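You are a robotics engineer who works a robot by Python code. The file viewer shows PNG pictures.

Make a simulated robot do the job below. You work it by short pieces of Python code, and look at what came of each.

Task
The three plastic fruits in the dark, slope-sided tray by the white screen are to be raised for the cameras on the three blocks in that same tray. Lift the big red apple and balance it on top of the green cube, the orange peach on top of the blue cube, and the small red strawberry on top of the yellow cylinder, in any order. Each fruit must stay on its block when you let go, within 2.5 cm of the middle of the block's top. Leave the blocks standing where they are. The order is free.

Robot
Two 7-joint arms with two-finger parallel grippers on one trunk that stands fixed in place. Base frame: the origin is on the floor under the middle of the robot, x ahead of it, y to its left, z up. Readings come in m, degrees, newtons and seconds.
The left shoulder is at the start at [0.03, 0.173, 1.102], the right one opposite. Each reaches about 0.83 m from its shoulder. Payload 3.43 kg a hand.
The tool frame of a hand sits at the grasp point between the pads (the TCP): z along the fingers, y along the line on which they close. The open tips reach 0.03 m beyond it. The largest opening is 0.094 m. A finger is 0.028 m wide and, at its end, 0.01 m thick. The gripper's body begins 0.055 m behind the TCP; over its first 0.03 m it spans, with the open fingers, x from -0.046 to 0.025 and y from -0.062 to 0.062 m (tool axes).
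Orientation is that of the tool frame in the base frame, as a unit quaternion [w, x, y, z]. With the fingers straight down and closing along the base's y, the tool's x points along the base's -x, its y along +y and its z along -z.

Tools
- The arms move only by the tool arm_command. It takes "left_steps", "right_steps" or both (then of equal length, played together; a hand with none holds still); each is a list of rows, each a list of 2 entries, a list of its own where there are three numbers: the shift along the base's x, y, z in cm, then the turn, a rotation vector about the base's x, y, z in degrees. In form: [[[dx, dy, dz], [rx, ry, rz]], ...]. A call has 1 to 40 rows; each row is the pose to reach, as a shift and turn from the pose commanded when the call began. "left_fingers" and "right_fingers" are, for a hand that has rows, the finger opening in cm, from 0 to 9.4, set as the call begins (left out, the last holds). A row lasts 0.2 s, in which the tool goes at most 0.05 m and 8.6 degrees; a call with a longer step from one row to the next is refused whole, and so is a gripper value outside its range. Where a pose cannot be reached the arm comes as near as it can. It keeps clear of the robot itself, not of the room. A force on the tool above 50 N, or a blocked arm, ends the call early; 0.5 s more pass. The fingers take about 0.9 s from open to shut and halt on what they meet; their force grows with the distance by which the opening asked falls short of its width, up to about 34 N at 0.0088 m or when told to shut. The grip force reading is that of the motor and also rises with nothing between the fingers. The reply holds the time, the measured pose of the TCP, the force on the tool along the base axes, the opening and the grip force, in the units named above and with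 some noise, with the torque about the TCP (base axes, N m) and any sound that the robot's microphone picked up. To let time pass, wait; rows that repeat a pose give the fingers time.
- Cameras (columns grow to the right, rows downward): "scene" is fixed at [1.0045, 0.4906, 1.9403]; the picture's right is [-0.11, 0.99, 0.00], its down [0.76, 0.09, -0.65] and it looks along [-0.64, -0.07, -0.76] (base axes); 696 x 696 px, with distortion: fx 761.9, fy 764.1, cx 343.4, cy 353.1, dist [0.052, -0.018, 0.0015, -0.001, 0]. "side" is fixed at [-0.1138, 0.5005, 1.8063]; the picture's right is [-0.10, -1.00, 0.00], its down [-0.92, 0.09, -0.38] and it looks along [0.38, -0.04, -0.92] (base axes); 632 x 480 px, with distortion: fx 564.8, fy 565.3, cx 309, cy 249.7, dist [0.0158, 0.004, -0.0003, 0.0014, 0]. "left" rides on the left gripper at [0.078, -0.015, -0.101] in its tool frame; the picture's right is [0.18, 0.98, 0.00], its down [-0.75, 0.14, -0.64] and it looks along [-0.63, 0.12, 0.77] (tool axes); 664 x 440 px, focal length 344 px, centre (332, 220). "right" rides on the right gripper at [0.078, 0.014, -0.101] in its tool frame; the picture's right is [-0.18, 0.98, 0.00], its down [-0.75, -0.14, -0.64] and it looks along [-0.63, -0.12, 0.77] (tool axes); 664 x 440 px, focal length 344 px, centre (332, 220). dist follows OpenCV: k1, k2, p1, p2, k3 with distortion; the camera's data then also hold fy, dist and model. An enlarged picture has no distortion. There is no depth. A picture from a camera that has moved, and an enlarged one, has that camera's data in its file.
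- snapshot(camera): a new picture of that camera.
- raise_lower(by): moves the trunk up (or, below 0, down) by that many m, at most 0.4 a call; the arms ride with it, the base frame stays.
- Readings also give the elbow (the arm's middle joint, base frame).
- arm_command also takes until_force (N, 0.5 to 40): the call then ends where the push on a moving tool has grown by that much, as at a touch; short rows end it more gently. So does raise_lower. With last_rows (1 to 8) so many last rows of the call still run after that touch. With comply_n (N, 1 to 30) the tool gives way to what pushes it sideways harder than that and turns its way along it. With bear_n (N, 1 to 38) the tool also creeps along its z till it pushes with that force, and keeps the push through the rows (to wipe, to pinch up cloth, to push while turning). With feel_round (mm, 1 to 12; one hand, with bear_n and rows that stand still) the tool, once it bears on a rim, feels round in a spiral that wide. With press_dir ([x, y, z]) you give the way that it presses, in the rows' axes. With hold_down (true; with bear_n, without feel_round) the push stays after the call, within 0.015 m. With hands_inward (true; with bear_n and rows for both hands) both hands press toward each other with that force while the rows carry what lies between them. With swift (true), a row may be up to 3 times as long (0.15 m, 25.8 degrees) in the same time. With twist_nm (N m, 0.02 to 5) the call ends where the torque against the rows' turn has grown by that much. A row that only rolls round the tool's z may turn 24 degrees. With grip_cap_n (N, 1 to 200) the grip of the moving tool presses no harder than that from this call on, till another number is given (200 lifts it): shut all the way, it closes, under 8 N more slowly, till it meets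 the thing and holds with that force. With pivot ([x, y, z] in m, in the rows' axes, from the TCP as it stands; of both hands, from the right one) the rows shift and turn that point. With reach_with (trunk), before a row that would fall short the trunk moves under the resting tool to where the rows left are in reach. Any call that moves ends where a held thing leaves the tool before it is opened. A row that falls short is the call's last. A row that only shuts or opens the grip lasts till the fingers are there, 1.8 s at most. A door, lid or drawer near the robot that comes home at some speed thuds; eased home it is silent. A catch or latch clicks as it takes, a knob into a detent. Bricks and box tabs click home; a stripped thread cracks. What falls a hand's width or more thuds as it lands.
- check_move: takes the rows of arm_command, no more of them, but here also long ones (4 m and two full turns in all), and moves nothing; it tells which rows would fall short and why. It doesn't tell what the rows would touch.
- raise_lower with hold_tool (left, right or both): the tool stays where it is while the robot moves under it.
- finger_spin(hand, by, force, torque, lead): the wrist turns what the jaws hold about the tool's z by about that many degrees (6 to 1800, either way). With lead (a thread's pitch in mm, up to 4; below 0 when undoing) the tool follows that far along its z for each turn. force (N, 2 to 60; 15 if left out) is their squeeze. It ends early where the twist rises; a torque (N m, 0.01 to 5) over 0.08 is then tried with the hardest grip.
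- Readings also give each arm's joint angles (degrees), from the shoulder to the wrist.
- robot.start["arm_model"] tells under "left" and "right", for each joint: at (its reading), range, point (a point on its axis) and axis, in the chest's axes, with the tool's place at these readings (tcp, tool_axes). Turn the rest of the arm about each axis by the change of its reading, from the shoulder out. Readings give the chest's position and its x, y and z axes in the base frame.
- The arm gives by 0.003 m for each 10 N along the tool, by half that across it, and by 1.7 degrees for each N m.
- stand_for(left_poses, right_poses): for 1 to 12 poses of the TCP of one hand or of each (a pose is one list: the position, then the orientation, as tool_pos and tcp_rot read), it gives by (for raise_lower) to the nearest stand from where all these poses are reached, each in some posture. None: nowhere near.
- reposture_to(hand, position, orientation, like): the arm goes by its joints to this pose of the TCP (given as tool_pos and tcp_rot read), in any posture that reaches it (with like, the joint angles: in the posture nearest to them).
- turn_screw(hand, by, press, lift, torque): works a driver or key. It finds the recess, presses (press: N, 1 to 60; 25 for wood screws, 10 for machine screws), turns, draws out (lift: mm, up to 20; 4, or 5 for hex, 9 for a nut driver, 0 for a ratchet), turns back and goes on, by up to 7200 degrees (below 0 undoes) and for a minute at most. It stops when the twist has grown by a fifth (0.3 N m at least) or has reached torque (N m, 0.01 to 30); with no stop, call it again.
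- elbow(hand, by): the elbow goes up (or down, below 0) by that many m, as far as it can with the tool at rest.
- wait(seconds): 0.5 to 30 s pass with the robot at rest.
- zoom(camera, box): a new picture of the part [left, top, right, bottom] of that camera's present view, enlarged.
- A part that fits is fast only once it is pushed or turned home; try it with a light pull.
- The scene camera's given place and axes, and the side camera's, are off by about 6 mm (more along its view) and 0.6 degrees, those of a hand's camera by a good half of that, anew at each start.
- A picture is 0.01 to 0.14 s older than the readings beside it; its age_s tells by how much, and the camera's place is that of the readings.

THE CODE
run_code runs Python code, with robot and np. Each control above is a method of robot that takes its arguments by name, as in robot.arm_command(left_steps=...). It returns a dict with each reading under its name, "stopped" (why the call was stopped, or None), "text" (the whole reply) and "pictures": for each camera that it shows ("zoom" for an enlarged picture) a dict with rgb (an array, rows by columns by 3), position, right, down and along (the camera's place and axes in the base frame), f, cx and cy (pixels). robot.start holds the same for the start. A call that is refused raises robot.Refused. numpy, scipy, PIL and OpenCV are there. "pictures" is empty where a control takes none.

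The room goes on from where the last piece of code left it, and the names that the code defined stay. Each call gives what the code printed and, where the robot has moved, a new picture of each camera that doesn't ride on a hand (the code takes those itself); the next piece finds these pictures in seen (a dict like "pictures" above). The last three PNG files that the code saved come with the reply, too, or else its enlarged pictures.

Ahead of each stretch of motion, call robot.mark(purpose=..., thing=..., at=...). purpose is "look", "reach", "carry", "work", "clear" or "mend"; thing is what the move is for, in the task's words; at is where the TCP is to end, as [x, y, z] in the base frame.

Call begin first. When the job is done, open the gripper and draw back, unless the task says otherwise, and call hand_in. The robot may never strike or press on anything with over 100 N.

Request:
begin()

```text
The code runs in /workdir/runs/start0.
time_s: 0.0
left_tool_pos: [0.3452, 0.3628, 1.1072]
left_tcp_rot: [0.001, -0.001, 1.0, 0.001]
left_ft_force: [0.6, 1.0, 0.0]
left_wrist_torque: [-0.02, 0.0, 0.02]
left_grip_width: 0.094
left_grip_force: 0.0
left_joint angles: [17.3, 0.6, -1.3, 107.7, -20.7, 66.5, -11.1]
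left_elbow: [0.0656, 0.2954, 1.399]
right_tool_pos: [0.4262, 0.041, 1.0802]
right_tcp_rot: [0.0, 0.0, 1.0, 0.0]
right_ft_force: [0.4, -0.1, -0.5]
right_wrist_torque: [-0.04, -0.01, -0.02]
right_grip_width: 0.094
right_grip_force: 0.0
right_joint angles: [-37.9, 35.5, -6.0, 90.4, -14.5, 66.0, 40.0]
right_elbow: [0.2, -0.1341, 1.3733]
trunk travel left (down, up): [-0.219, 0.191]
chest position: [-0.0, 0.0007, 1.1014]
chest axes: [[1.0, 0.0, 0.0], [0.0, 1.0, 0.0], [0.0, 0.0, 1.0]]
at 0 s; pictures: scene, side
```

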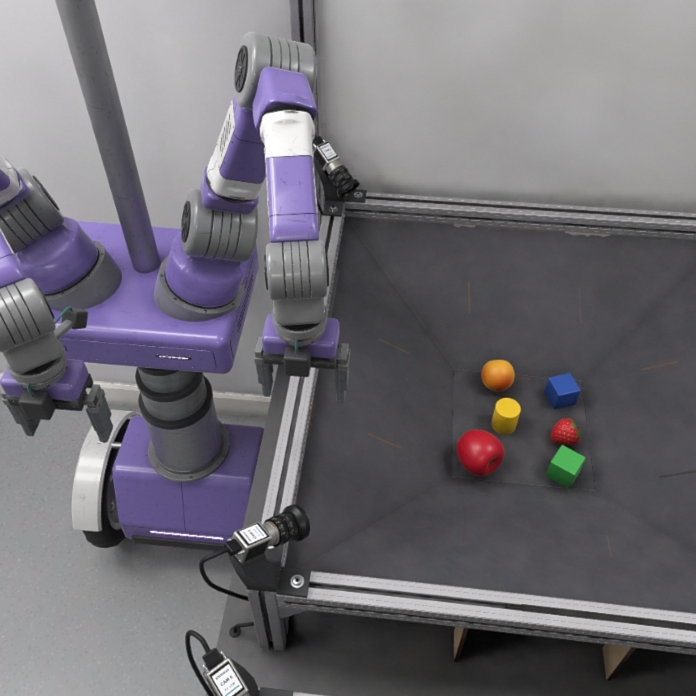

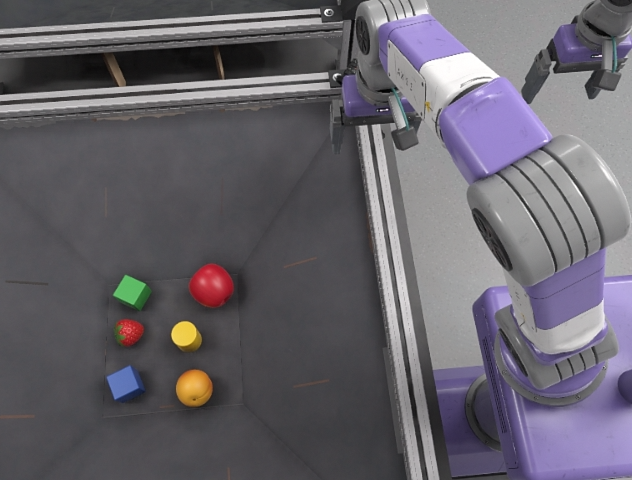

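```python
from PIL import Image
print(robot.start.keys())
for k,v in robot.start['pictures'].items():
    print(k,{a:b for a,b in v.items() if a!='rgb'})
print(robot.start['arm_model'])
z1=robot.zoom(camera='scene',box=[440,340,610,510])
z2=robot.zoom(camera='side',box=[85,245,255,415])
for z,n in ((z1,'z1'),(z2,'z2')):
    p=z['pictures']['zoom']
    print({a:b for a,b in p.items() if a!='rgb'},p['rgb'].shape)
    Image.fromarray(p['rgb']).save(n+'.png')
```

```text
dict_keys(['stopped', 'text', 'time_s', 'left_tool_pos', 'left_tcp_rot', 'left_ft_force', 'left_wrist_torque', 'left_grip_width', 'left_grip_force', 'left_joint angles', 'left_elbow', 'right_tool_pos', 'right_tcp_rot', 'right_ft_force', 'right_wrist_torque', 'right_grip_width', 'right_grip_force', 'right_joint angles', 'right_elbow', 'trunk travel left (down, up)', 'chest position', 'chest axes', 'pictures', 'arm_model'])
scene {'position': array([1.0045, 0.4906, 1.9403]), 'right': array([-0.1146,  0.9934,  0.    ]), 'down': array([ 0.7561,  0.0872, -0.6486]), 'along': array([-0.6444, -0.0743, -0.7611]), 'f': 761.9, 'cx': 343.4, 'cy': 353.1, 'fy': 764.1, 'dist': array([ 0.052 , -0.018 ,  0.0015, -0.001 ,  0.    ]), 'model': 'radial', 'age_s': 0.066}
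right {'position': array([0.3508, 0.0566, 1.1804]), 'right': array([0.184 , 0.9829, 0.0017]), 'down': array([ 0.7528, -0.142 ,  0.6428]), 'along': array([ 0.6321, -0.1169, -0.766 ]), 'f': 343.5, 'cx': 332.0, 'cy': 220.0, 'age_s': 0.038}
left {'position': array([0.2666, 0.3498, 1.2085]), 'right': array([-1.828e-01,  9.831e-01, -2.000e-04]), 'down': array([0.7533, 0.1402, 0.6425]), 'along': array([ 0.6318,  0.1172, -0.7662]), 'f': 343.5, 'cx': 332.0, 'cy': 220.0, 'age_s': 0.051}
side {'position': array([-0.1138,  0.5005,  1.8063]), 'right': array([-0.0956, -0.9954,  0.    ]), 'down': array([-0.919 ,  0.0883, -0.3843]), 'along': array([ 0.3826, -0.0368, -0.9232]), 'f': 564.8, 'cx': 309.0, 'cy': 249.7, 'fy': 565.3, 'dist': array([ 0.0158,  0.004 , -0.0003,  0.0014,  0.    ]), 'model': 'radial', 'age_s': 0.086}
{'left': {'at': [17.29, 0.6, -1.33, 107.68, -20.73, 66.51, -11.15], 'range': [[-129.0, 129.0], [-84.0, 118.0], [-147.0, 147.0], [2.0, 147.0], [-164.0, 164.0], [-115.0, 115.0], [-172.0, 172.0]], 'point': [[0.03, 0.1192, -0.1485], [0.03, 0.1734, 0.0], [0.031, 0.2069, 0.0908], [0.0669, 0.2954, 0.2983], [0.1631, 0.3272, 0.2908], [0.3452, 0.3631, 0.2101], [0.3452, 0.3631, 0.1401]], 'axis': [[0.0, 0.3429, 0.9394], [-0.2971, 0.8969, -0.3274], [-0.01, -0.3458, -0.9383], [-0.3192, 0.8903, -0.3247], [-0.8999, -0.1772, 0.3986], [-0.1933, 0.9811, 0.0], [0.0, 0.0, 1.0]], 'slides': [False, False, False, False, False, False, False], 'tcp': [0.3452, 0.3631, 0.0051], 'tool_axes': [[-1.0, 0.0001, 0.0], [0.0001, 1.0, 0.0], [0.0, 0.0, -1.0]]}, 'right': {'at': [-37.94, 35.52, -6.03, 90.38, -14.54, 66.02, 40.0], 'range': [[-129.0, 129.0], [-84.0, 118.0], [-147.0, 147.0], [2.0, 147.0], [-164.0, 164.0], [-115.0, 115.0], [-172.0, 172.0]], 'point': [[0.03, -0.1192, -0.1485], [0.03, -0.1734, 0.0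], [0.0743, -0.168, 0.0858], [0.2027, -0.1344, 0.2718], [0.2857, -0.0763, 0.2645], [0.4274, 0.0426, 0.1823], [0.4274, 0.0426, 0.1123]], 'axis': [[0.0, 0.3429, -0.9394], [-0.6149, 0.7408, 0.2704], [0.4582, 0.0565, 0.8871], [-0.5441, 0.807, 0.2296], [0.6999, 0.5875, -0.4063], [-0.6429, 0.766, 0.0002], [0.0, 0.0003, -1.0]], 'slides': [False, False, False, False, False, False, False], 'tcp': [0.4274, 0.0427, -0.0227], 'tool_axes': [[-1.0, 0.0, 0.0], [0.0, 1.0, 0.0003], [0.0, 0.0003, -1.0]]}}
{'position': array([1.0045, 0.4906, 1.9403]), 'right': array([-0.1146,  0.9934,  0.    ]), 'down': array([ 0.7561,  0.0872, -0.6486]), 'along': array([-0.6444, -0.0743, -0.7611]), 'f': 3136.8, 'cx': -396.5, 'cy': 54.1, 'age_s': 0.066} (696, 696, 3)
{'position': array([-0.1138,  0.5005,  1.8063]), 'right': array([-0.0956, -0.9954,  0.    ]), 'down': array([-0.919 ,  0.0883, -0.3843]), 'along': array([ 0.3826, -0.0368, -0.9232]), 'f': 1594.0, 'cx': 707.9, 'cy': 13.1, 'age_s': 0.086} (479, 632, 3)
at 0 s; pictures: z1.png, z2.png
```

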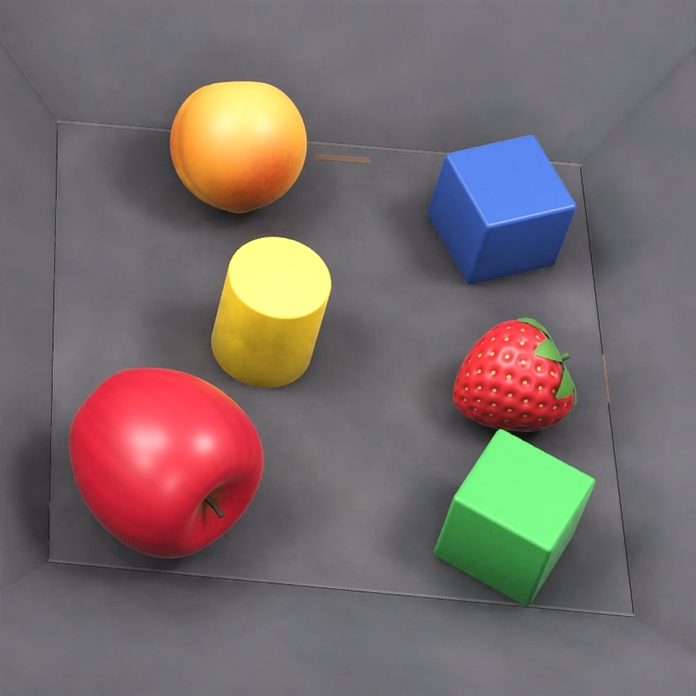

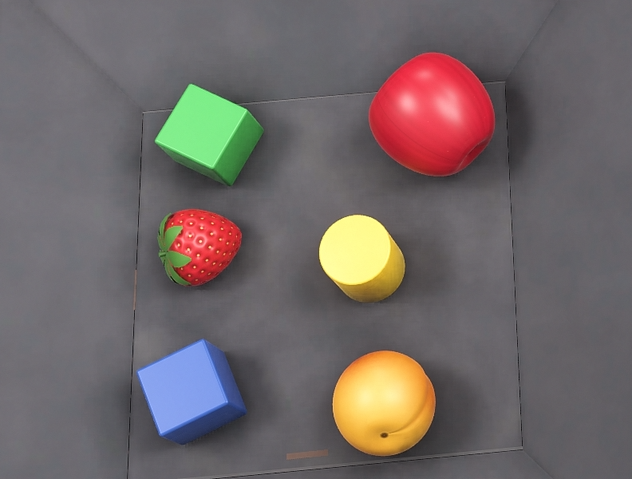

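```python
import cv2
P1=z1['pictures']['zoom'];P2=z2['pictures']['zoom']
def ray(p,u,v):
    x=(u-p['cx'])/p['f'];y=(v-p['cy'])/p.get('fy',p['f'])
    if 'dist' in p:
        q=cv2.undistortPoints(np.array([[[x,y]]],float),np.eye(3),np.array(p['dist']))[0,0];x,y=q
    d=x*np.array(p['right'])+y*np.array(p['down'])+np.array(p['along'])
    return np.array(p['position']),d/np.linalg.norm(d)
def tri(*rs):
    A=np.zeros((3,3));b=np.zeros(3)
    for o,d in rs:
        M=np.eye(3)-np.outer(d,d);A+=M;b+=M@o
    X=np.linalg.solve(A,b)
    return X,[np.linalg.norm(np.cross(X-o,d)) for o,d in rs]
def proj(p,X):
    d=np.asarray(X)-p['position']
    z=d@p['along'];x=d@p['right']/z;y=d@p['down']/z
    if 'dist' in p:
        k1,k2,p1,p2,k3=p['dist'];r2=x*x+y*y;s=1+k1*r2+k2*r2*r2
        x,y=x*s+2*p1*x*y+p2*(r2+2*x*x),y*s+p1*(r2+2*y*y)+2*p2*x*y
    return np.stack([p['cx']+p['f']*x,p['cy']+p.get('fy',p['f'])*y],-1)
def onz(p,u,v,z):
    o,d=ray(p,u,v);return o+d*(z-o[2])/d[2]
np.set_printoptions(precision=4,suppress=True)
pairs={'c_nr':((58,121),(523,448)),'c_fr':((49,561),(505,81)),'c_fl':((634,614),(143,112)),
'g1':((501,429),(212,168)),'g2':((595,480),(155,141)),'g3':((550,551),(191,84)),'g4':((454,499),(247,110)),
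'b1':((447,154),(160,436)),'b1x':((447,154),(224,404)),'b2':((533,135),(160,436)),'b3':((575,205),(138,371)),'b4':((487,225),(203,339)),
'ytop':((279.5,278),(355,249)),'apple':((166,463),(432,114)),'peach':((238,147),(384,403)),'straw':((514,375),(200,247))}
for k,(a,b) in pairs.items():
    X,e=tri(ray(P1,*a),ray(P2,*b));print(k,X,np.round(e,4))
Image.fromarray(robot.start['pictures']['left']['rgb']).save('l.png')
```

```text
c_nr [0.0303 0.6013 0.7699] [0.0027 0.0027]
c_fr [0.2777 0.6017 0.7718] [0.0019 0.0019]
c_fl [0.2773 0.8482 0.7755] [0.002 0.002]
g1 [0.2185 0.7878 0.8178] [0.0022 0.0022]
g2 [0.2403 0.8251 0.8182] [0.0021 0.0021]
g3 [0.2777 0.8033 0.8182] [0.0018 0.0018]
g4 [0.2562 0.7659 0.8176] [0.0023 0.0023]
b1 [0.0538 0.7972 0.8074] [0.0225 0.0225]
b1x [0.0674 0.7758 0.8163] [0.0038 0.0038]
b2 [0.0519 0.8148 0.8166] [0.0029 0.0029]
b3 [0.0922 0.8297 0.8179] [0.0025 0.0025]
b4 [0.1081 0.79   0.8178] [0.003 0.003]
ytop [0.1543 0.6949 0.8248] [0.0025 0.0025]
apple [0.2455 0.6471 0.8075] [0.0021 0.0021]
peach [0.0614 0.6824 0.8003] [0.003 0.003]
straw [0.1733 0.8012 0.7952] [0.002 0.002]
at 0 s; pictures: l.png
```

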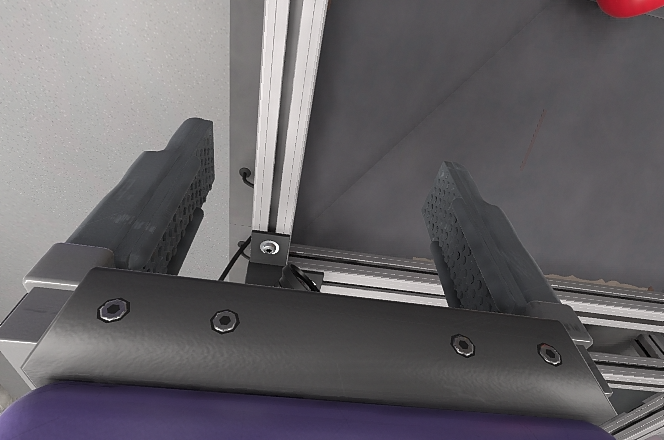

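```python
def zoom(cam,box,name=None):
    p=robot.zoom(camera=cam,box=box)['pictures']['zoom']
    if name: Image.fromarray(p['rgb']).save(name+'.png')
    return p
G1=zoom('scene',[240,290,370,420],'g1')
G2=zoom('side',[315,60,445,160],'g2')
G3=zoom('scene',[0,320,130,450],'g3')
```

```text
at 0 s; pictures: g1.png, g2.png, g3.png
```

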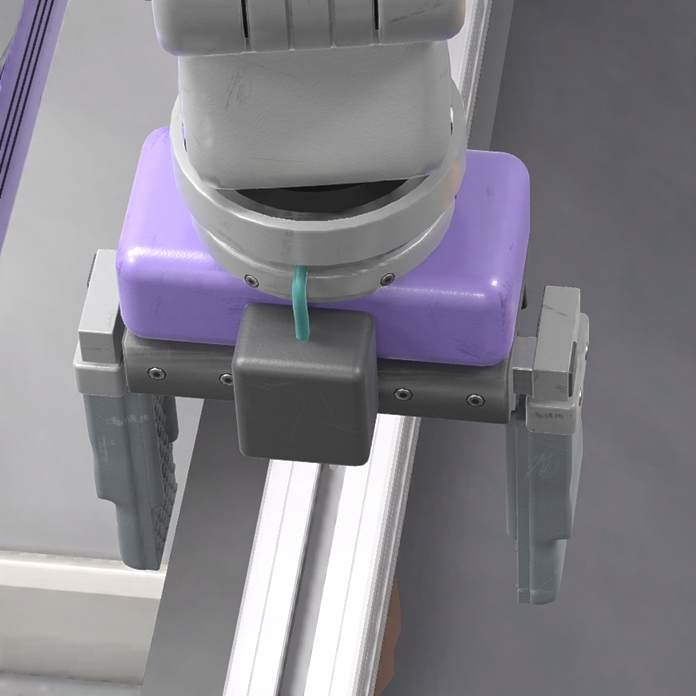

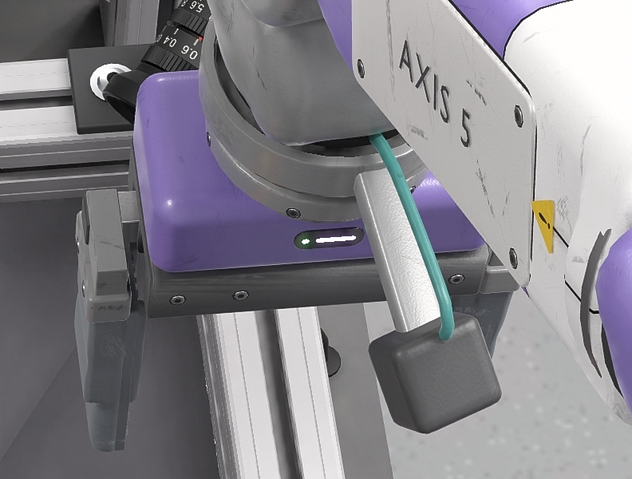

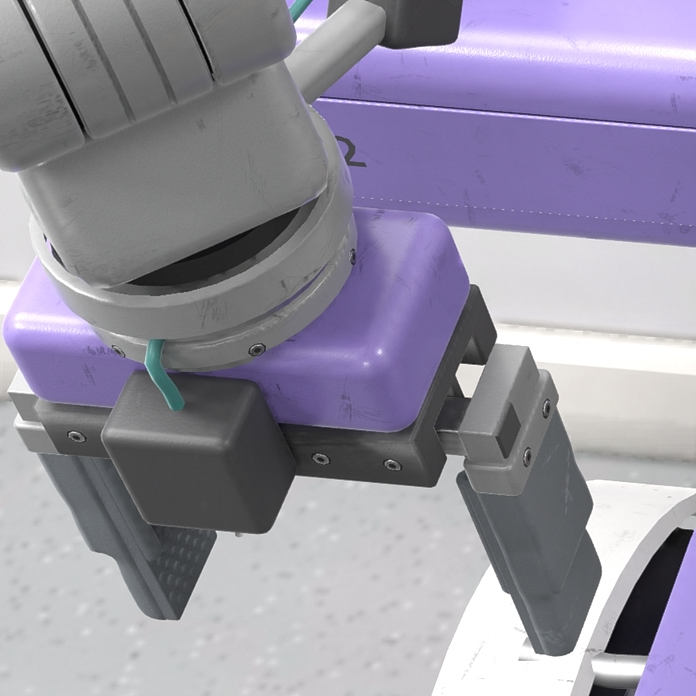

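```python
from scipy.spatial.transform import Rotation as Rot
def q2R(q): return Rot.from_quat([q[1],q[2],q[3],q[0]]).as_matrix()
def R2q(R):
    q=Rot.from_matrix(R).as_quat();return [float(q[3]),float(q[0]),float(q[1]),float(q[2])]
S=robot.start
p0=np.array(S['left_tool_pos']);R0=q2R(S['left_tcp_rot'])
def box_edges(lo,hi):
    import itertools
    C=np.array(list(itertools.product(*zip(lo,hi))))
    E=[(i,j) for i in range(8) for j in range(i+1,8) if bin(i^j).count('1')==1]
    return C,E
def drawfing(P,pos,R,w=0.094,img=None):
    img=P['rgb'].copy() if img is None else img
    for s in(1,-1):
        C,E=box_edges([-0.014,s*w/2,0],[0.014,s*(w/2+0.01),0.03])
        uv=proj(P,pos+C@R.T)
        for i,j in E: cv2.line(img,tuple(np.round(uv[i]*16).astype(int)),tuple(np.round(uv[j]*16).astype(int)),(255,0,0),1,cv2.LINE_AA,4)
    return img
Image.fromarray(drawfing(G1,p0,R0)).save('a.png')
Image.fromarray(drawfing(G2,p0,R0)).save('b.png')
L0=S['pictures']['left']
Image.fromarray(drawfing(L0,p0,R0)).resize((1328,880),Image.LANCZOS).save('c.png')
print(S['left_tool_pos'],S['left_tcp_rot'])
```

```text
[0.3452, 0.3628, 1.1072] [0.001, -0.001, 1.0, 0.001]
at 0 s; pictures: a.png, b.png, c.png
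```

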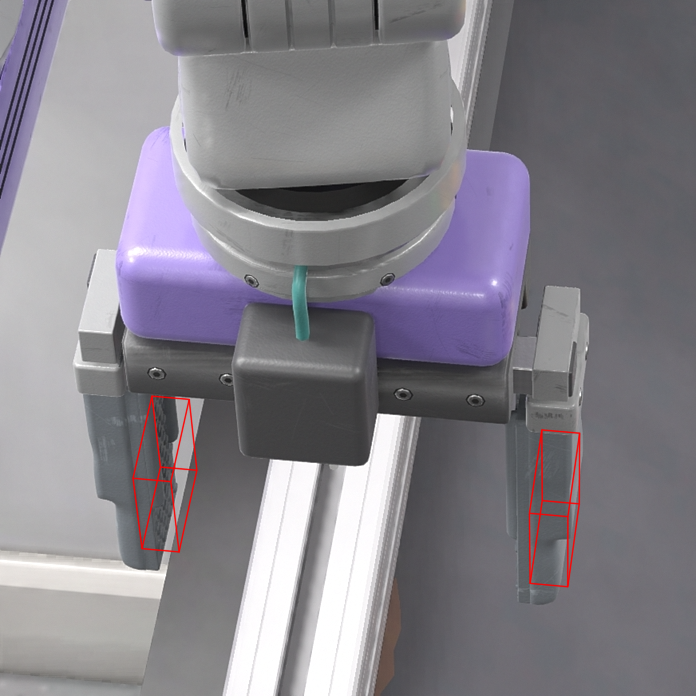

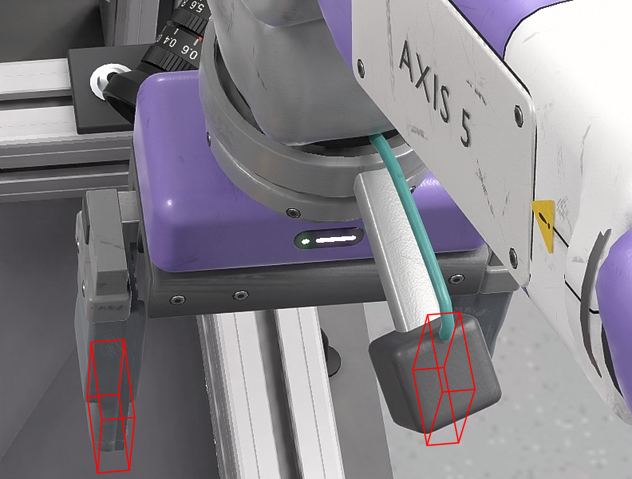

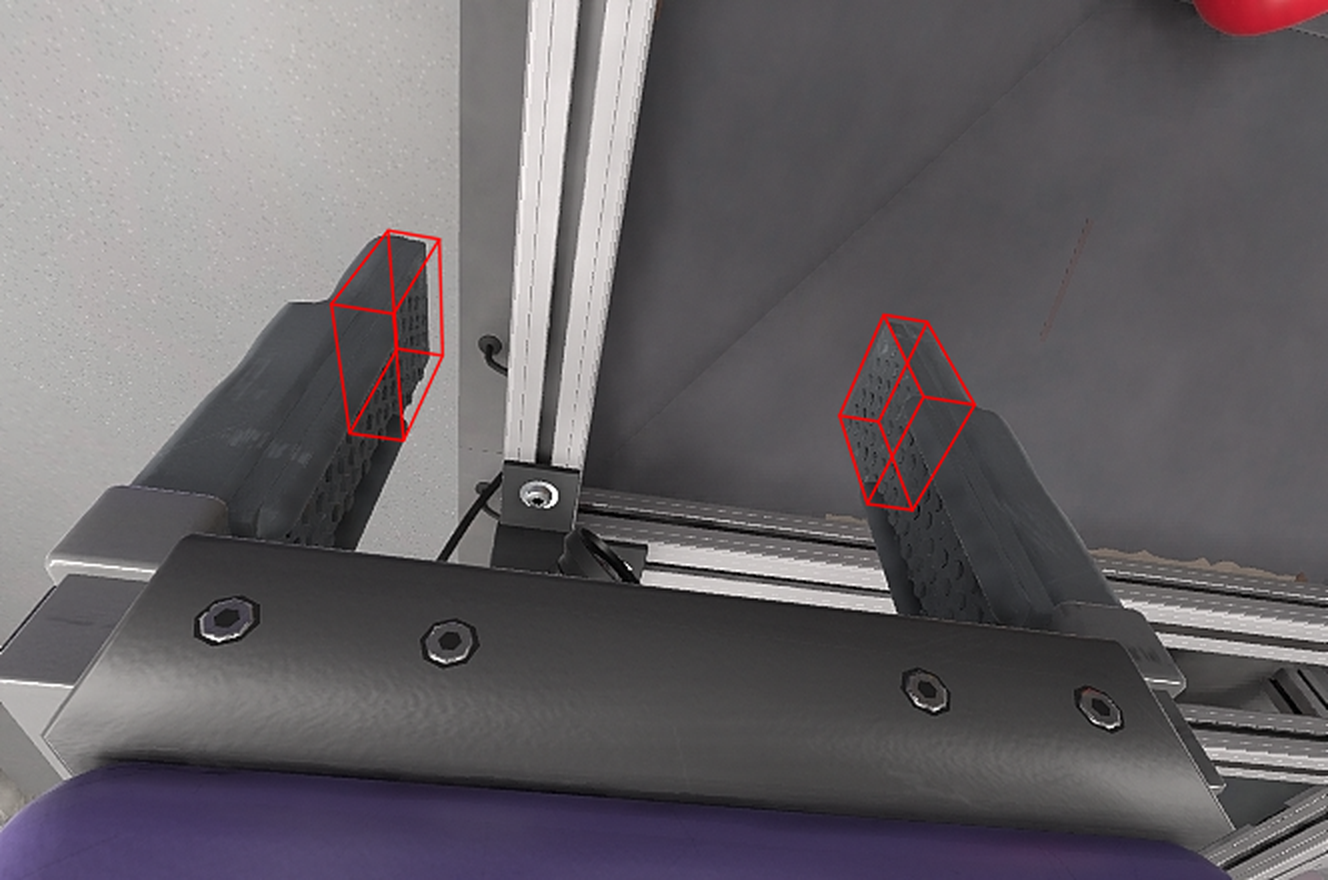

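```python
from scipy.interpolate import CubicSpline, PchipInterpolator
def Rof(az,l):
    a,l=np.radians([az,l]);z=np.array([np.sin(l)*np.cos(a),np.sin(l)*np.sin(a),-np.cos(l)]);y=np.array([-np.sin(a),np.cos(a),0])
    return np.stack([np.cross(y,z),y,z],1)
cmd={'p':np.array([0.3452,0.3631,1.1068]),'az':0.,'l':0.}
def plan(wps,vmax=0.04,wmax=7.5,nmin=2,start=None):
    c=start or cmd
    W=np.array([[*c['p'],c['az'],c['l']]]+[[*w[0],w[1],w[2]] for w in wps],float)
    d=np.maximum(np.linalg.norm(np.diff(W[:,:3],axis=0),axis=1)/vmax,np.linalg.norm(np.diff(W[:,3:],axis=0),axis=1)/wmax)
    s=np.r_[0,np.cumsum(d)];f=PchipInterpolator(s,W)
    Rs=Rof(c['az'],c['l'])
    for n in range(nmin,41):
        v=np.minimum(1,np.minimum(np.arange(n)+0.7,n-1-np.arange(n)+0.7)/2.2)
        Q=f(np.cumsum(v)/v.sum()*s[-1]);A=np.vstack([W[0],Q])
        if np.linalg.norm(np.diff(A[:,:3],axis=0),axis=1).max()<=vmax*1.1 and np.linalg.norm(np.diff(A[:,3:],axis=0),axis=1).max()<=wmax*1.1: break
    rows=[[list(map(float,(q[:3]-c['p'])*100)),list(map(float,Rot.from_matrix(Rof(q[3],q[4])@Rs.T).as_rotvec(degrees=True)))] for q in Q]
    return rows,Q
def show(r):
    R=q2R(r['left_tcp_rot'])
    print('stopped',r['stopped'],'t',r['time_s'],'pos',r['left_tool_pos'],'az %.1f lean %.1f roll %.1f'%(np.degrees(np.arctan2(-R[0,1],R[1,1])),np.degrees(np.arccos(-R[2,2])),np.degrees(np.arcsin(R[2,1]))),'F',r['left_ft_force'],'w',r['left_grip_width'],'gf',r['left_grip_force'],'J',r['left_joint angles'],'el',r['left_elbow'],'chest',r.get('chest position'))
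def go(wps,vmax=0.04,wmax=7.5,nmin=2,**kw):
    global last
    rows,Q=plan(wps,vmax,wmax,nmin)
    r=robot.arm_command(left_steps=rows,**kw);last=r
    if r['stopped']: cmd['p']=np.array(r['left_tool_pos']);print(r['text'])
    else: cmd['p']=Q[-1,:3].copy()
    cmd['az'],cmd['l']=Q[-1,3],Q[-1,4]
    show(r);return r
SC=S['pictures']['scene'];SD=S['pictures']['side']
print('rim bolt',tri(ray(SC,297,581),ray(SD,337,79),ray(L0,269,247)))
gs=np.array([0.171,0.801,0.813]);pre=gs-0.09*Rof(93,15)[:,2]
mid=np.array([0.235,0.60,1.02])
rows,Q=plan([(mid,68,11),(pre,93,15),(gs,93,15)])
print(len(rows));print(robot.check_move(left_steps=rows)['text'])
poses=[[*gs,*R2q(Rof(93,15))],[0.154,0.69,0.865,*R2q(Rof(85,15))],[0.243,0.645,0.82,*R2q(Rof(35,20))],[0.246,0.795,0.87,*R2q(Rof(65,20))],[0.246,0.795,0.92,*R2q(Rof(65,20))],[0.06,0.68,0.815,*R2q(Rof(60,15))],[0.08,0.80,0.86,*R2q(Rof(75,15))]]
print(robot.stand_for(left_poses=[list(map(float,p)) for p in poses])['text'])
```

```text
rim bolt (array([0.5707, 0.3616, 0.9315]), [np.float64(0.014635794024890337), np.float64(0.02693655410303048), np.float64(0.03670625372794821)])
20
every row is in reach
by: None
at 0 s; pictures: scene, side
```

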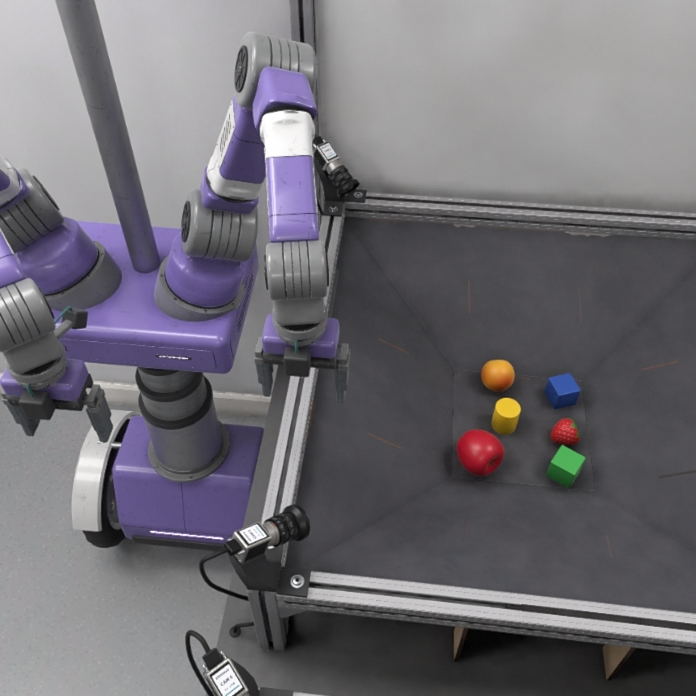

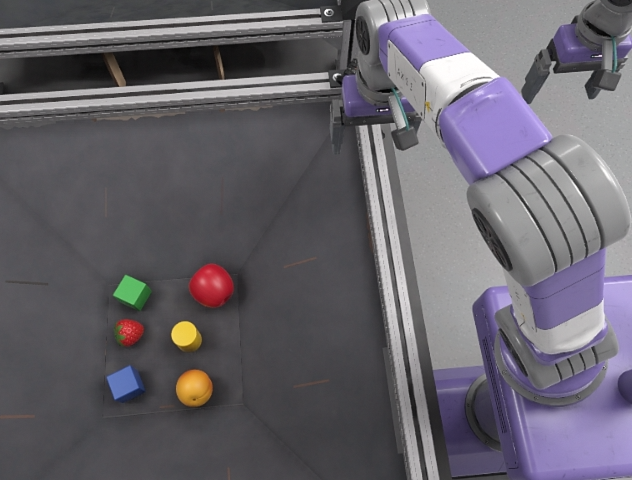

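```python
for p in poses:
    print(np.round(p[:3],3),robot.stand_for(left_poses=[list(map(float,p))])['text'])
for w in [([0.154,0.69,0.865],85,15),([0.243,0.645,0.82],35,20),([0.246,0.795,0.87],65,20),([0.246,0.795,0.92],65,20),([0.246,0.795,0.87],65,15),([0.246,0.795,0.87],65,12),([0.06,0.68,0.815],60,15),([0.08,0.80,0.86],75,15),([0.08,0.80,0.86],75,8),(gs,93,10)]:
    rows,Q=plan([(mid,68,11),(np.array(w[0]),w[1],w[2])])
    print(w,robot.check_move(left_steps=rows)['text'])
print('rim bolt',tri(ray(SC,297,581),ray(L0,269,247)))
```

```text
[0.171 0.801 0.813] by: -0.1
[0.154 0.69  0.865] by: 0.0
[0.243 0.645 0.82 ] by: 0.0
[0.246 0.795 0.87 ] by: 0.0
[0.246 0.795 0.92 ] by: 0.0
[0.06  0.68  0.815] by: 0.0
[0.08 0.8  0.86] by: 0.0
([0.154, 0.69, 0.865], 85, 15) every row is in reach
([0.243, 0.645, 0.82], 35, 20) every row is in reach
([0.246, 0.795, 0.87], 65, 20) every row is in reach
([0.246, 0.795, 0.92], 65, 20) every row is in reach
([0.246, 0.795, 0.87], 65, 15) every row is in reach
([0.246, 0.795, 0.87], 65, 12) every row is in reach
([0.06, 0.68, 0.815], 60, 15) every row is in reach
([0.08, 0.8, 0.86], 75, 15) every row is in reach
([0.08, 0.8, 0.86], 75, 8) every row is in reach
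(array([0.171, 0.801, 0.813]), 93, 10) every row is in reach
rim bolt (array([0.56  , 0.3512, 0.9158]), [np.float64(0.02265558664518961), np.float64(0.022655586645189647)])
at 0 s; pictures: scene, side
```

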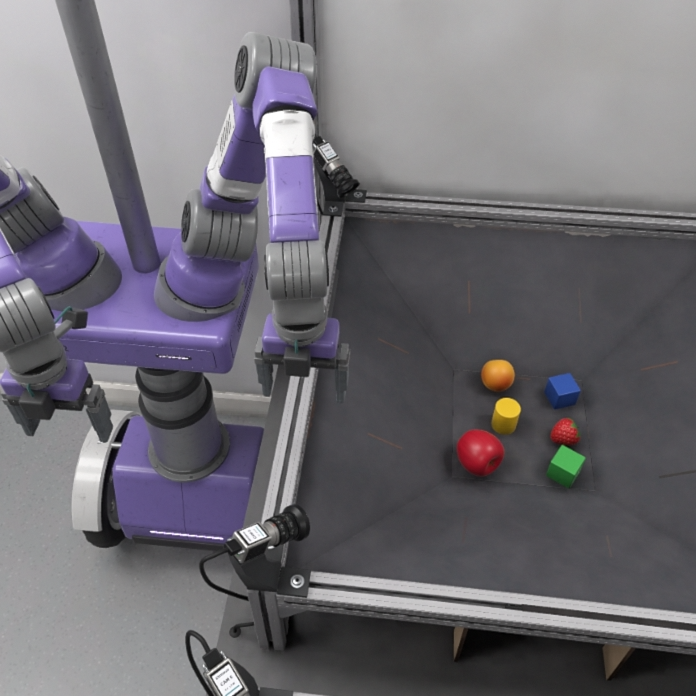

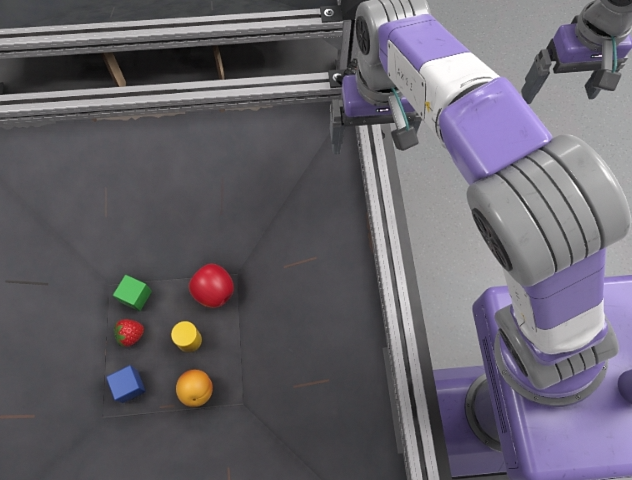

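```python
gs=np.array([0.171,0.798,0.813])
robot.mark(purpose='reach',thing='small red strawberry',at=list(map(float,gs)))
r=go([(mid,68,13)],left_fingers=5.8)
def snap(cam,name=None,scale=1):
    p=robot.snapshot(camera=cam)['pictures'][cam]
    if name:
        im=Image.fromarray(p['rgb']);im.resize((im.width*scale,im.height*scale),Image.LANCZOS).save(name+'.png')
    return p
H1=snap('left','h1',2);print({a:b for a,b in H1.items() if a!='rgb'})
r1=r
```

```text
stopped None t 2.6 pos [0.2347, 0.6008, 1.0217] az 67.8 lean 13.0 roll -0.0 F [0.1, 0.2, 0.4] w 0.0581 gf 0.0 J [38.8, 8.8, -23.5, 102.5, -11.1, 39.4, 12.5] el [0.0864, 0.3394, 1.3791] chest [0.0001, 0.0008, 1.1014]
{'position': array([0.2097, 0.5059, 1.1024]), 'right': array([-0.9776,  0.207 , -0.0395]), 'down': array([0.095 , 0.6002, 0.7942]), 'along': array([ 0.1881,  0.7727, -0.6064]), 'f': 343.5, 'cx': 332.0, 'cy': 220.0, 'age_s': 0.027}
at 3 s; pictures: scene, side, h1.png
```

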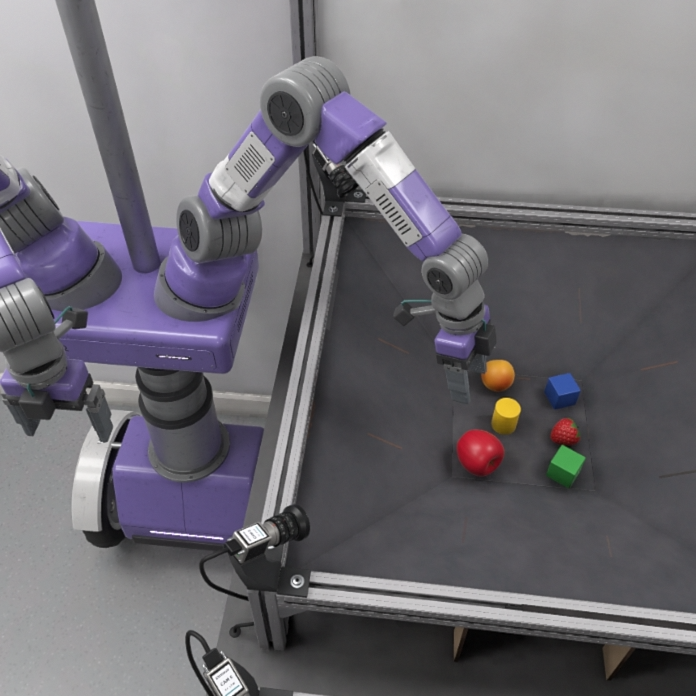

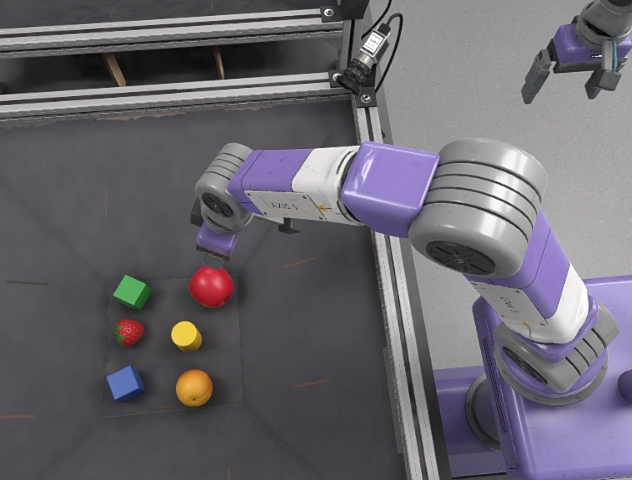

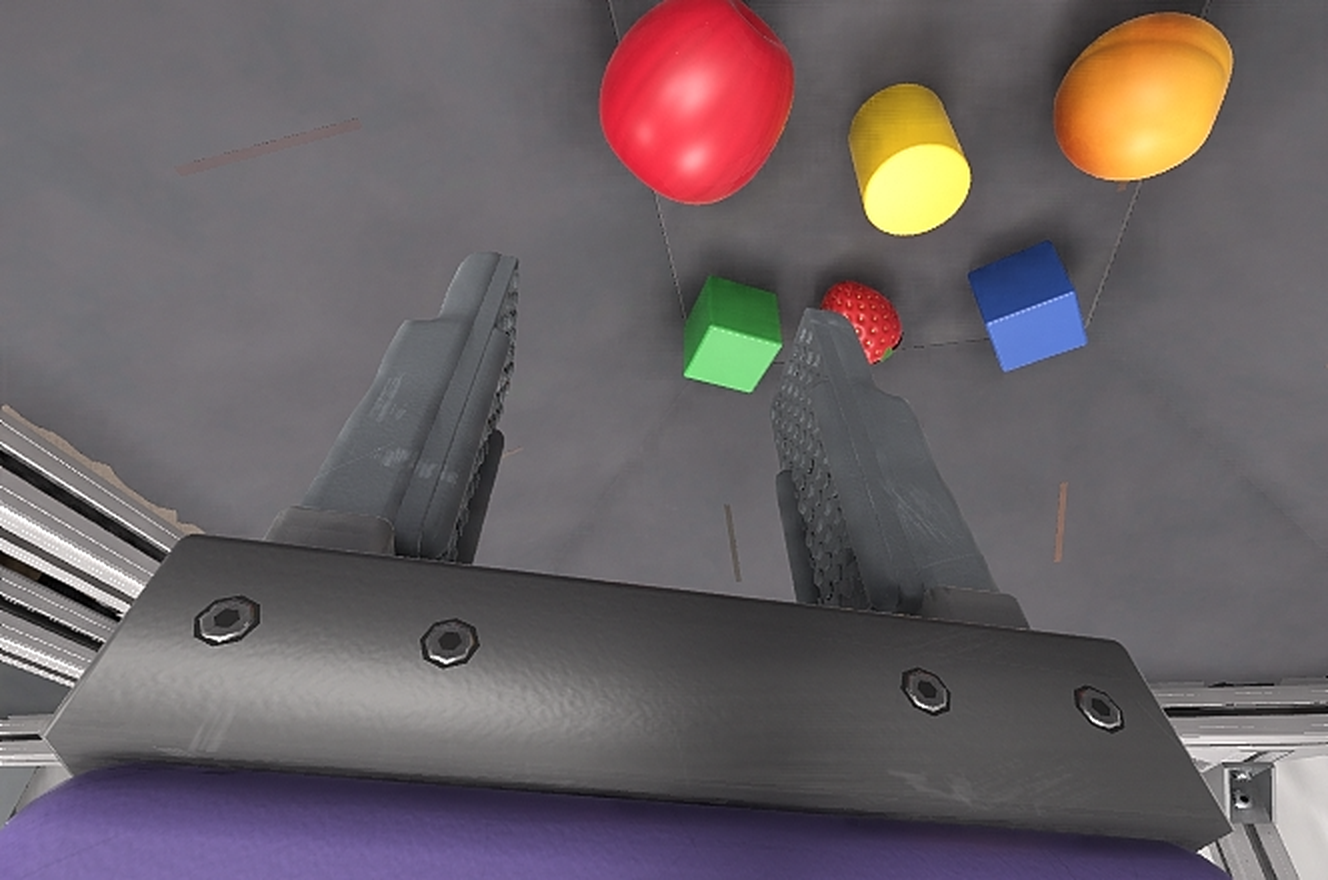

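```python
H1a=zoom('left',[285,0,505,146],'h1a')
H1b=zoom('left',[330,90,560,242],'h1b')
H1c=zoom('left',[410,0,630,146],'h1c')
G4=zoom('scene',[400,290,520,410]);G5=zoom('side',[170,200,290,291])
for k,(a,b) in pairs.items():
    X,e=tri(ray(P1,*a),ray(P2,*b));print(k,X,proj(H1,X)*2)
```

```text
c_nr [0.0303 0.6013 0.7699] [1256.2093 -196.4119]
c_fr [0.2777 0.6017 0.7718] [583.6783 -34.9731]
c_fl [0.2773 0.8482 0.7755] [689.5749 370.9899]
g1 [0.2185 0.7878 0.8178] [770.8556 341.882 ]
g2 [0.2403 0.8251 0.8182] [740.6944 389.5415]
g3 [0.2777 0.8033 0.8182] [674.3968 372.4873]
g4 [0.2562 0.7659 0.8176] [699.2285 321.9111]
b1 [0.0538 0.7972 0.8074] [1075.303   303.8769]
b1x [0.0674 0.7758 0.8163] [1063.0025  287.7383]
b2 [0.0519 0.8148 0.8166] [1076.5013  338.3805]
b3 [0.0922 0.8297 0.8179] [995.257  366.6787]
b4 [0.1081 0.79   0.8178] [975.9512 320.0009]
ytop [0.1543 0.6949 0.8248] [899.7449 186.1537]
apple [0.2455 0.6471 0.8075] [677.5847  99.4036]
peach [0.0614 0.6824 0.8003] [1119.5348   91.3614]
straw [0.1733 0.8012 0.7952] [847.5083 321.668 ]
at 3 s; pictures: h1a.png, h1b.png, h1c.png
```

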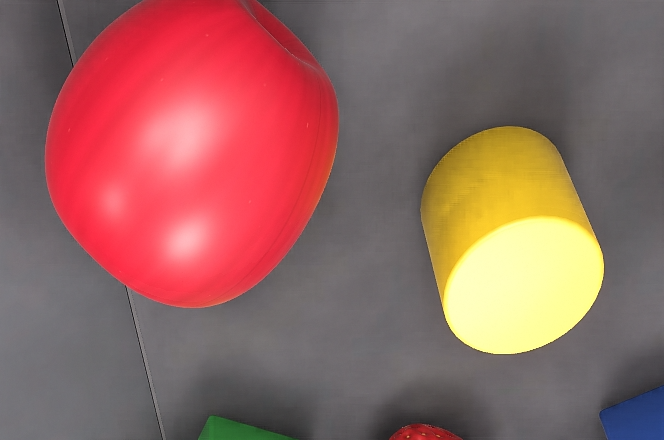

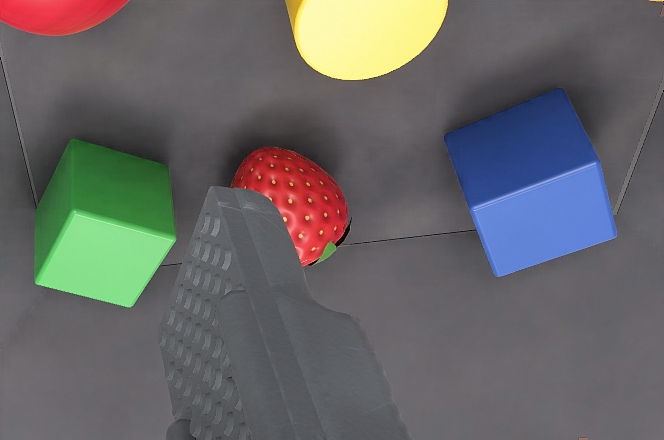

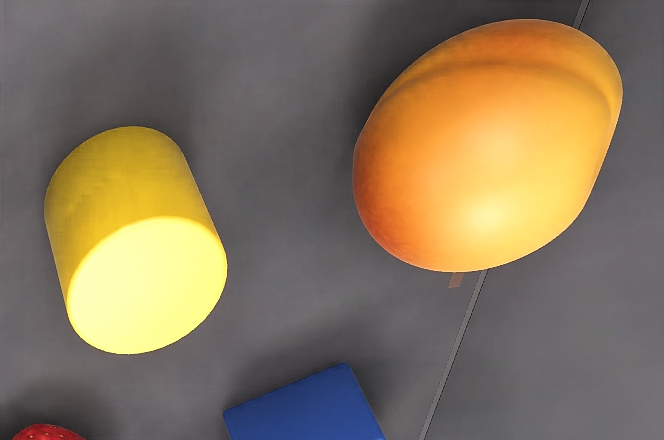

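```python
gs=np.array([0.166,0.799,0.813]);pre=gs-0.065*Rof(93,18)[:,2]
r=go([(np.array([0.185,0.735,0.95]),86,17),(pre,93,18)])
r2=r
H2=snap('left','h2',2);print({a:b for a,b in H2.items() if a!='rgb'})
```

```text
stopped None t 4.8 pos [0.1652, 0.7801, 0.8756] az 93.0 lean 17.9 roll 0.0 F [0.3, -0.4, 0.6] w 0.0581 gf 0.0 J [62.5, 44.5, -23.9, 64.9, 10.3, 36.4, 12.4] el [0.1301, 0.4592, 1.2208] chest [-0.0001, 0.0006, 1.1014]
{'position': array([0.1849, 0.6764, 0.9481]), 'right': array([-0.9723, -0.2269, -0.0562]), 'down': array([-0.1681,  0.5118,  0.8425]), 'along': array([-0.1623,  0.8287, -0.5357]), 'f': 343.5, 'cx': 332.0, 'cy': 220.0, 'age_s': 0.028}
at 5 s; pictures: scene, side, h2.png
```

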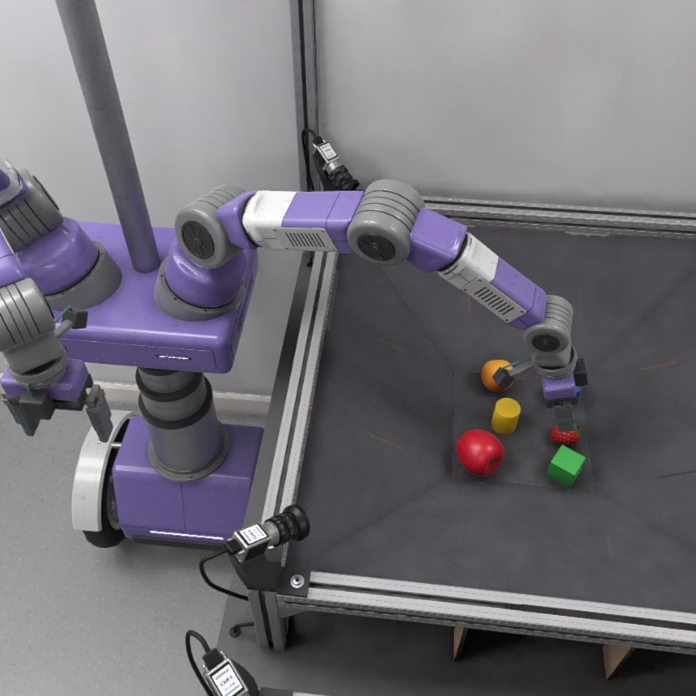

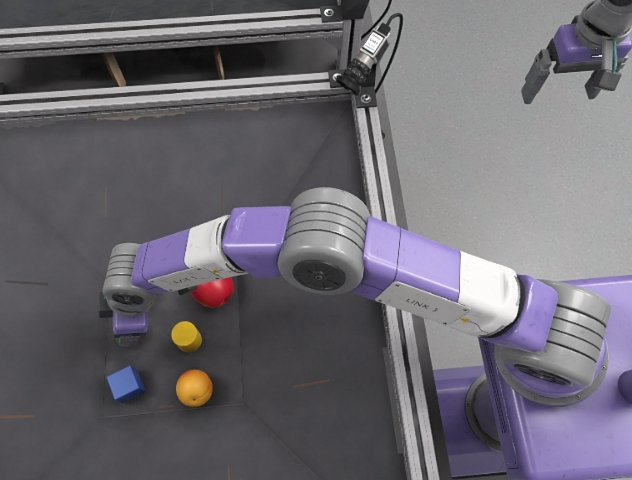

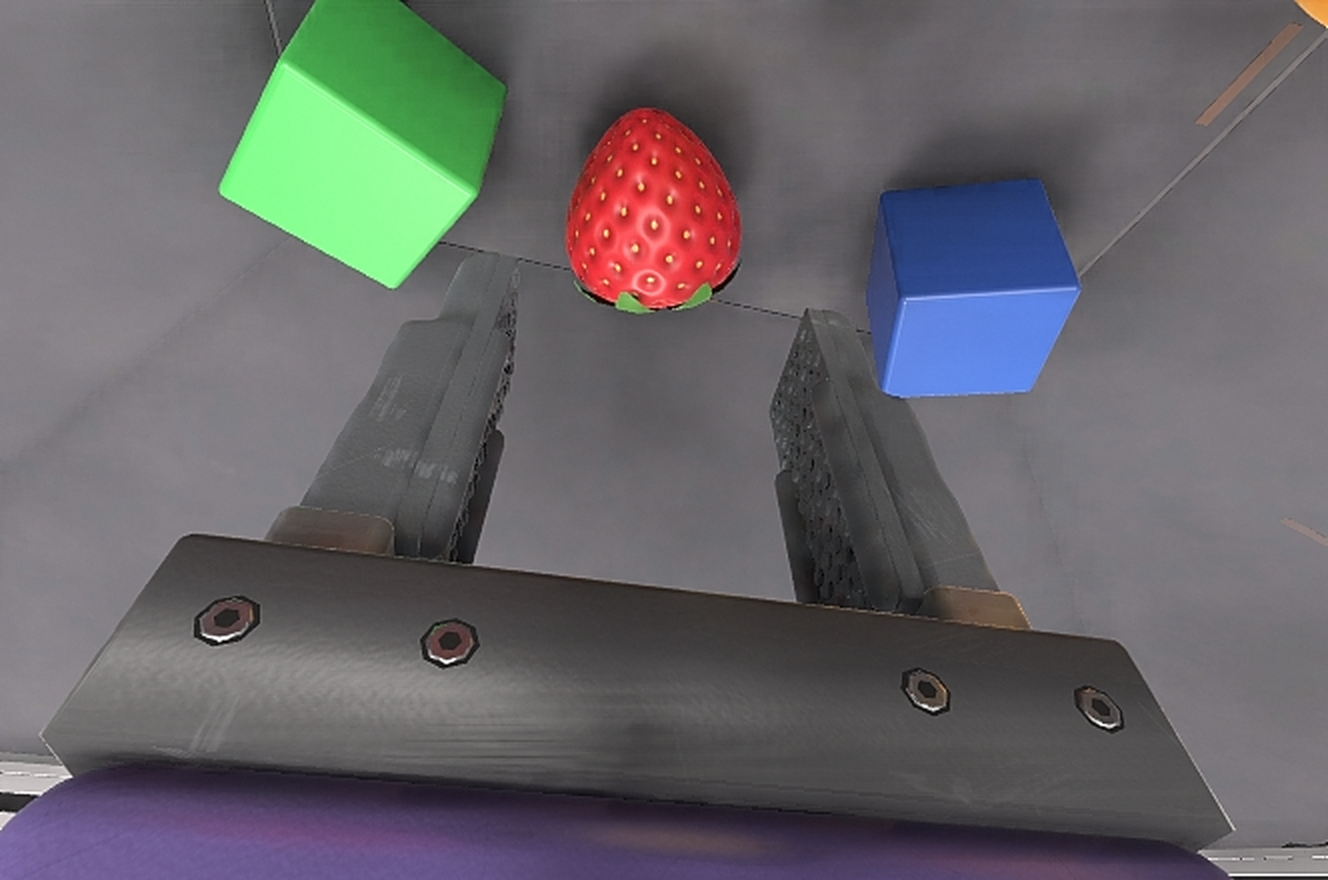

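```python
H2a=zoom('left',[100,0,340,160],'h2a')
H2b=zoom('left',[350,70,560,210],'h2b')
G6=zoom('scene',[505,375,625,495],'g6');G7=zoom('side',[80,300,220,406])
```

```text
at 5 s; pictures: h2a.png, h2b.png, g6.png
```

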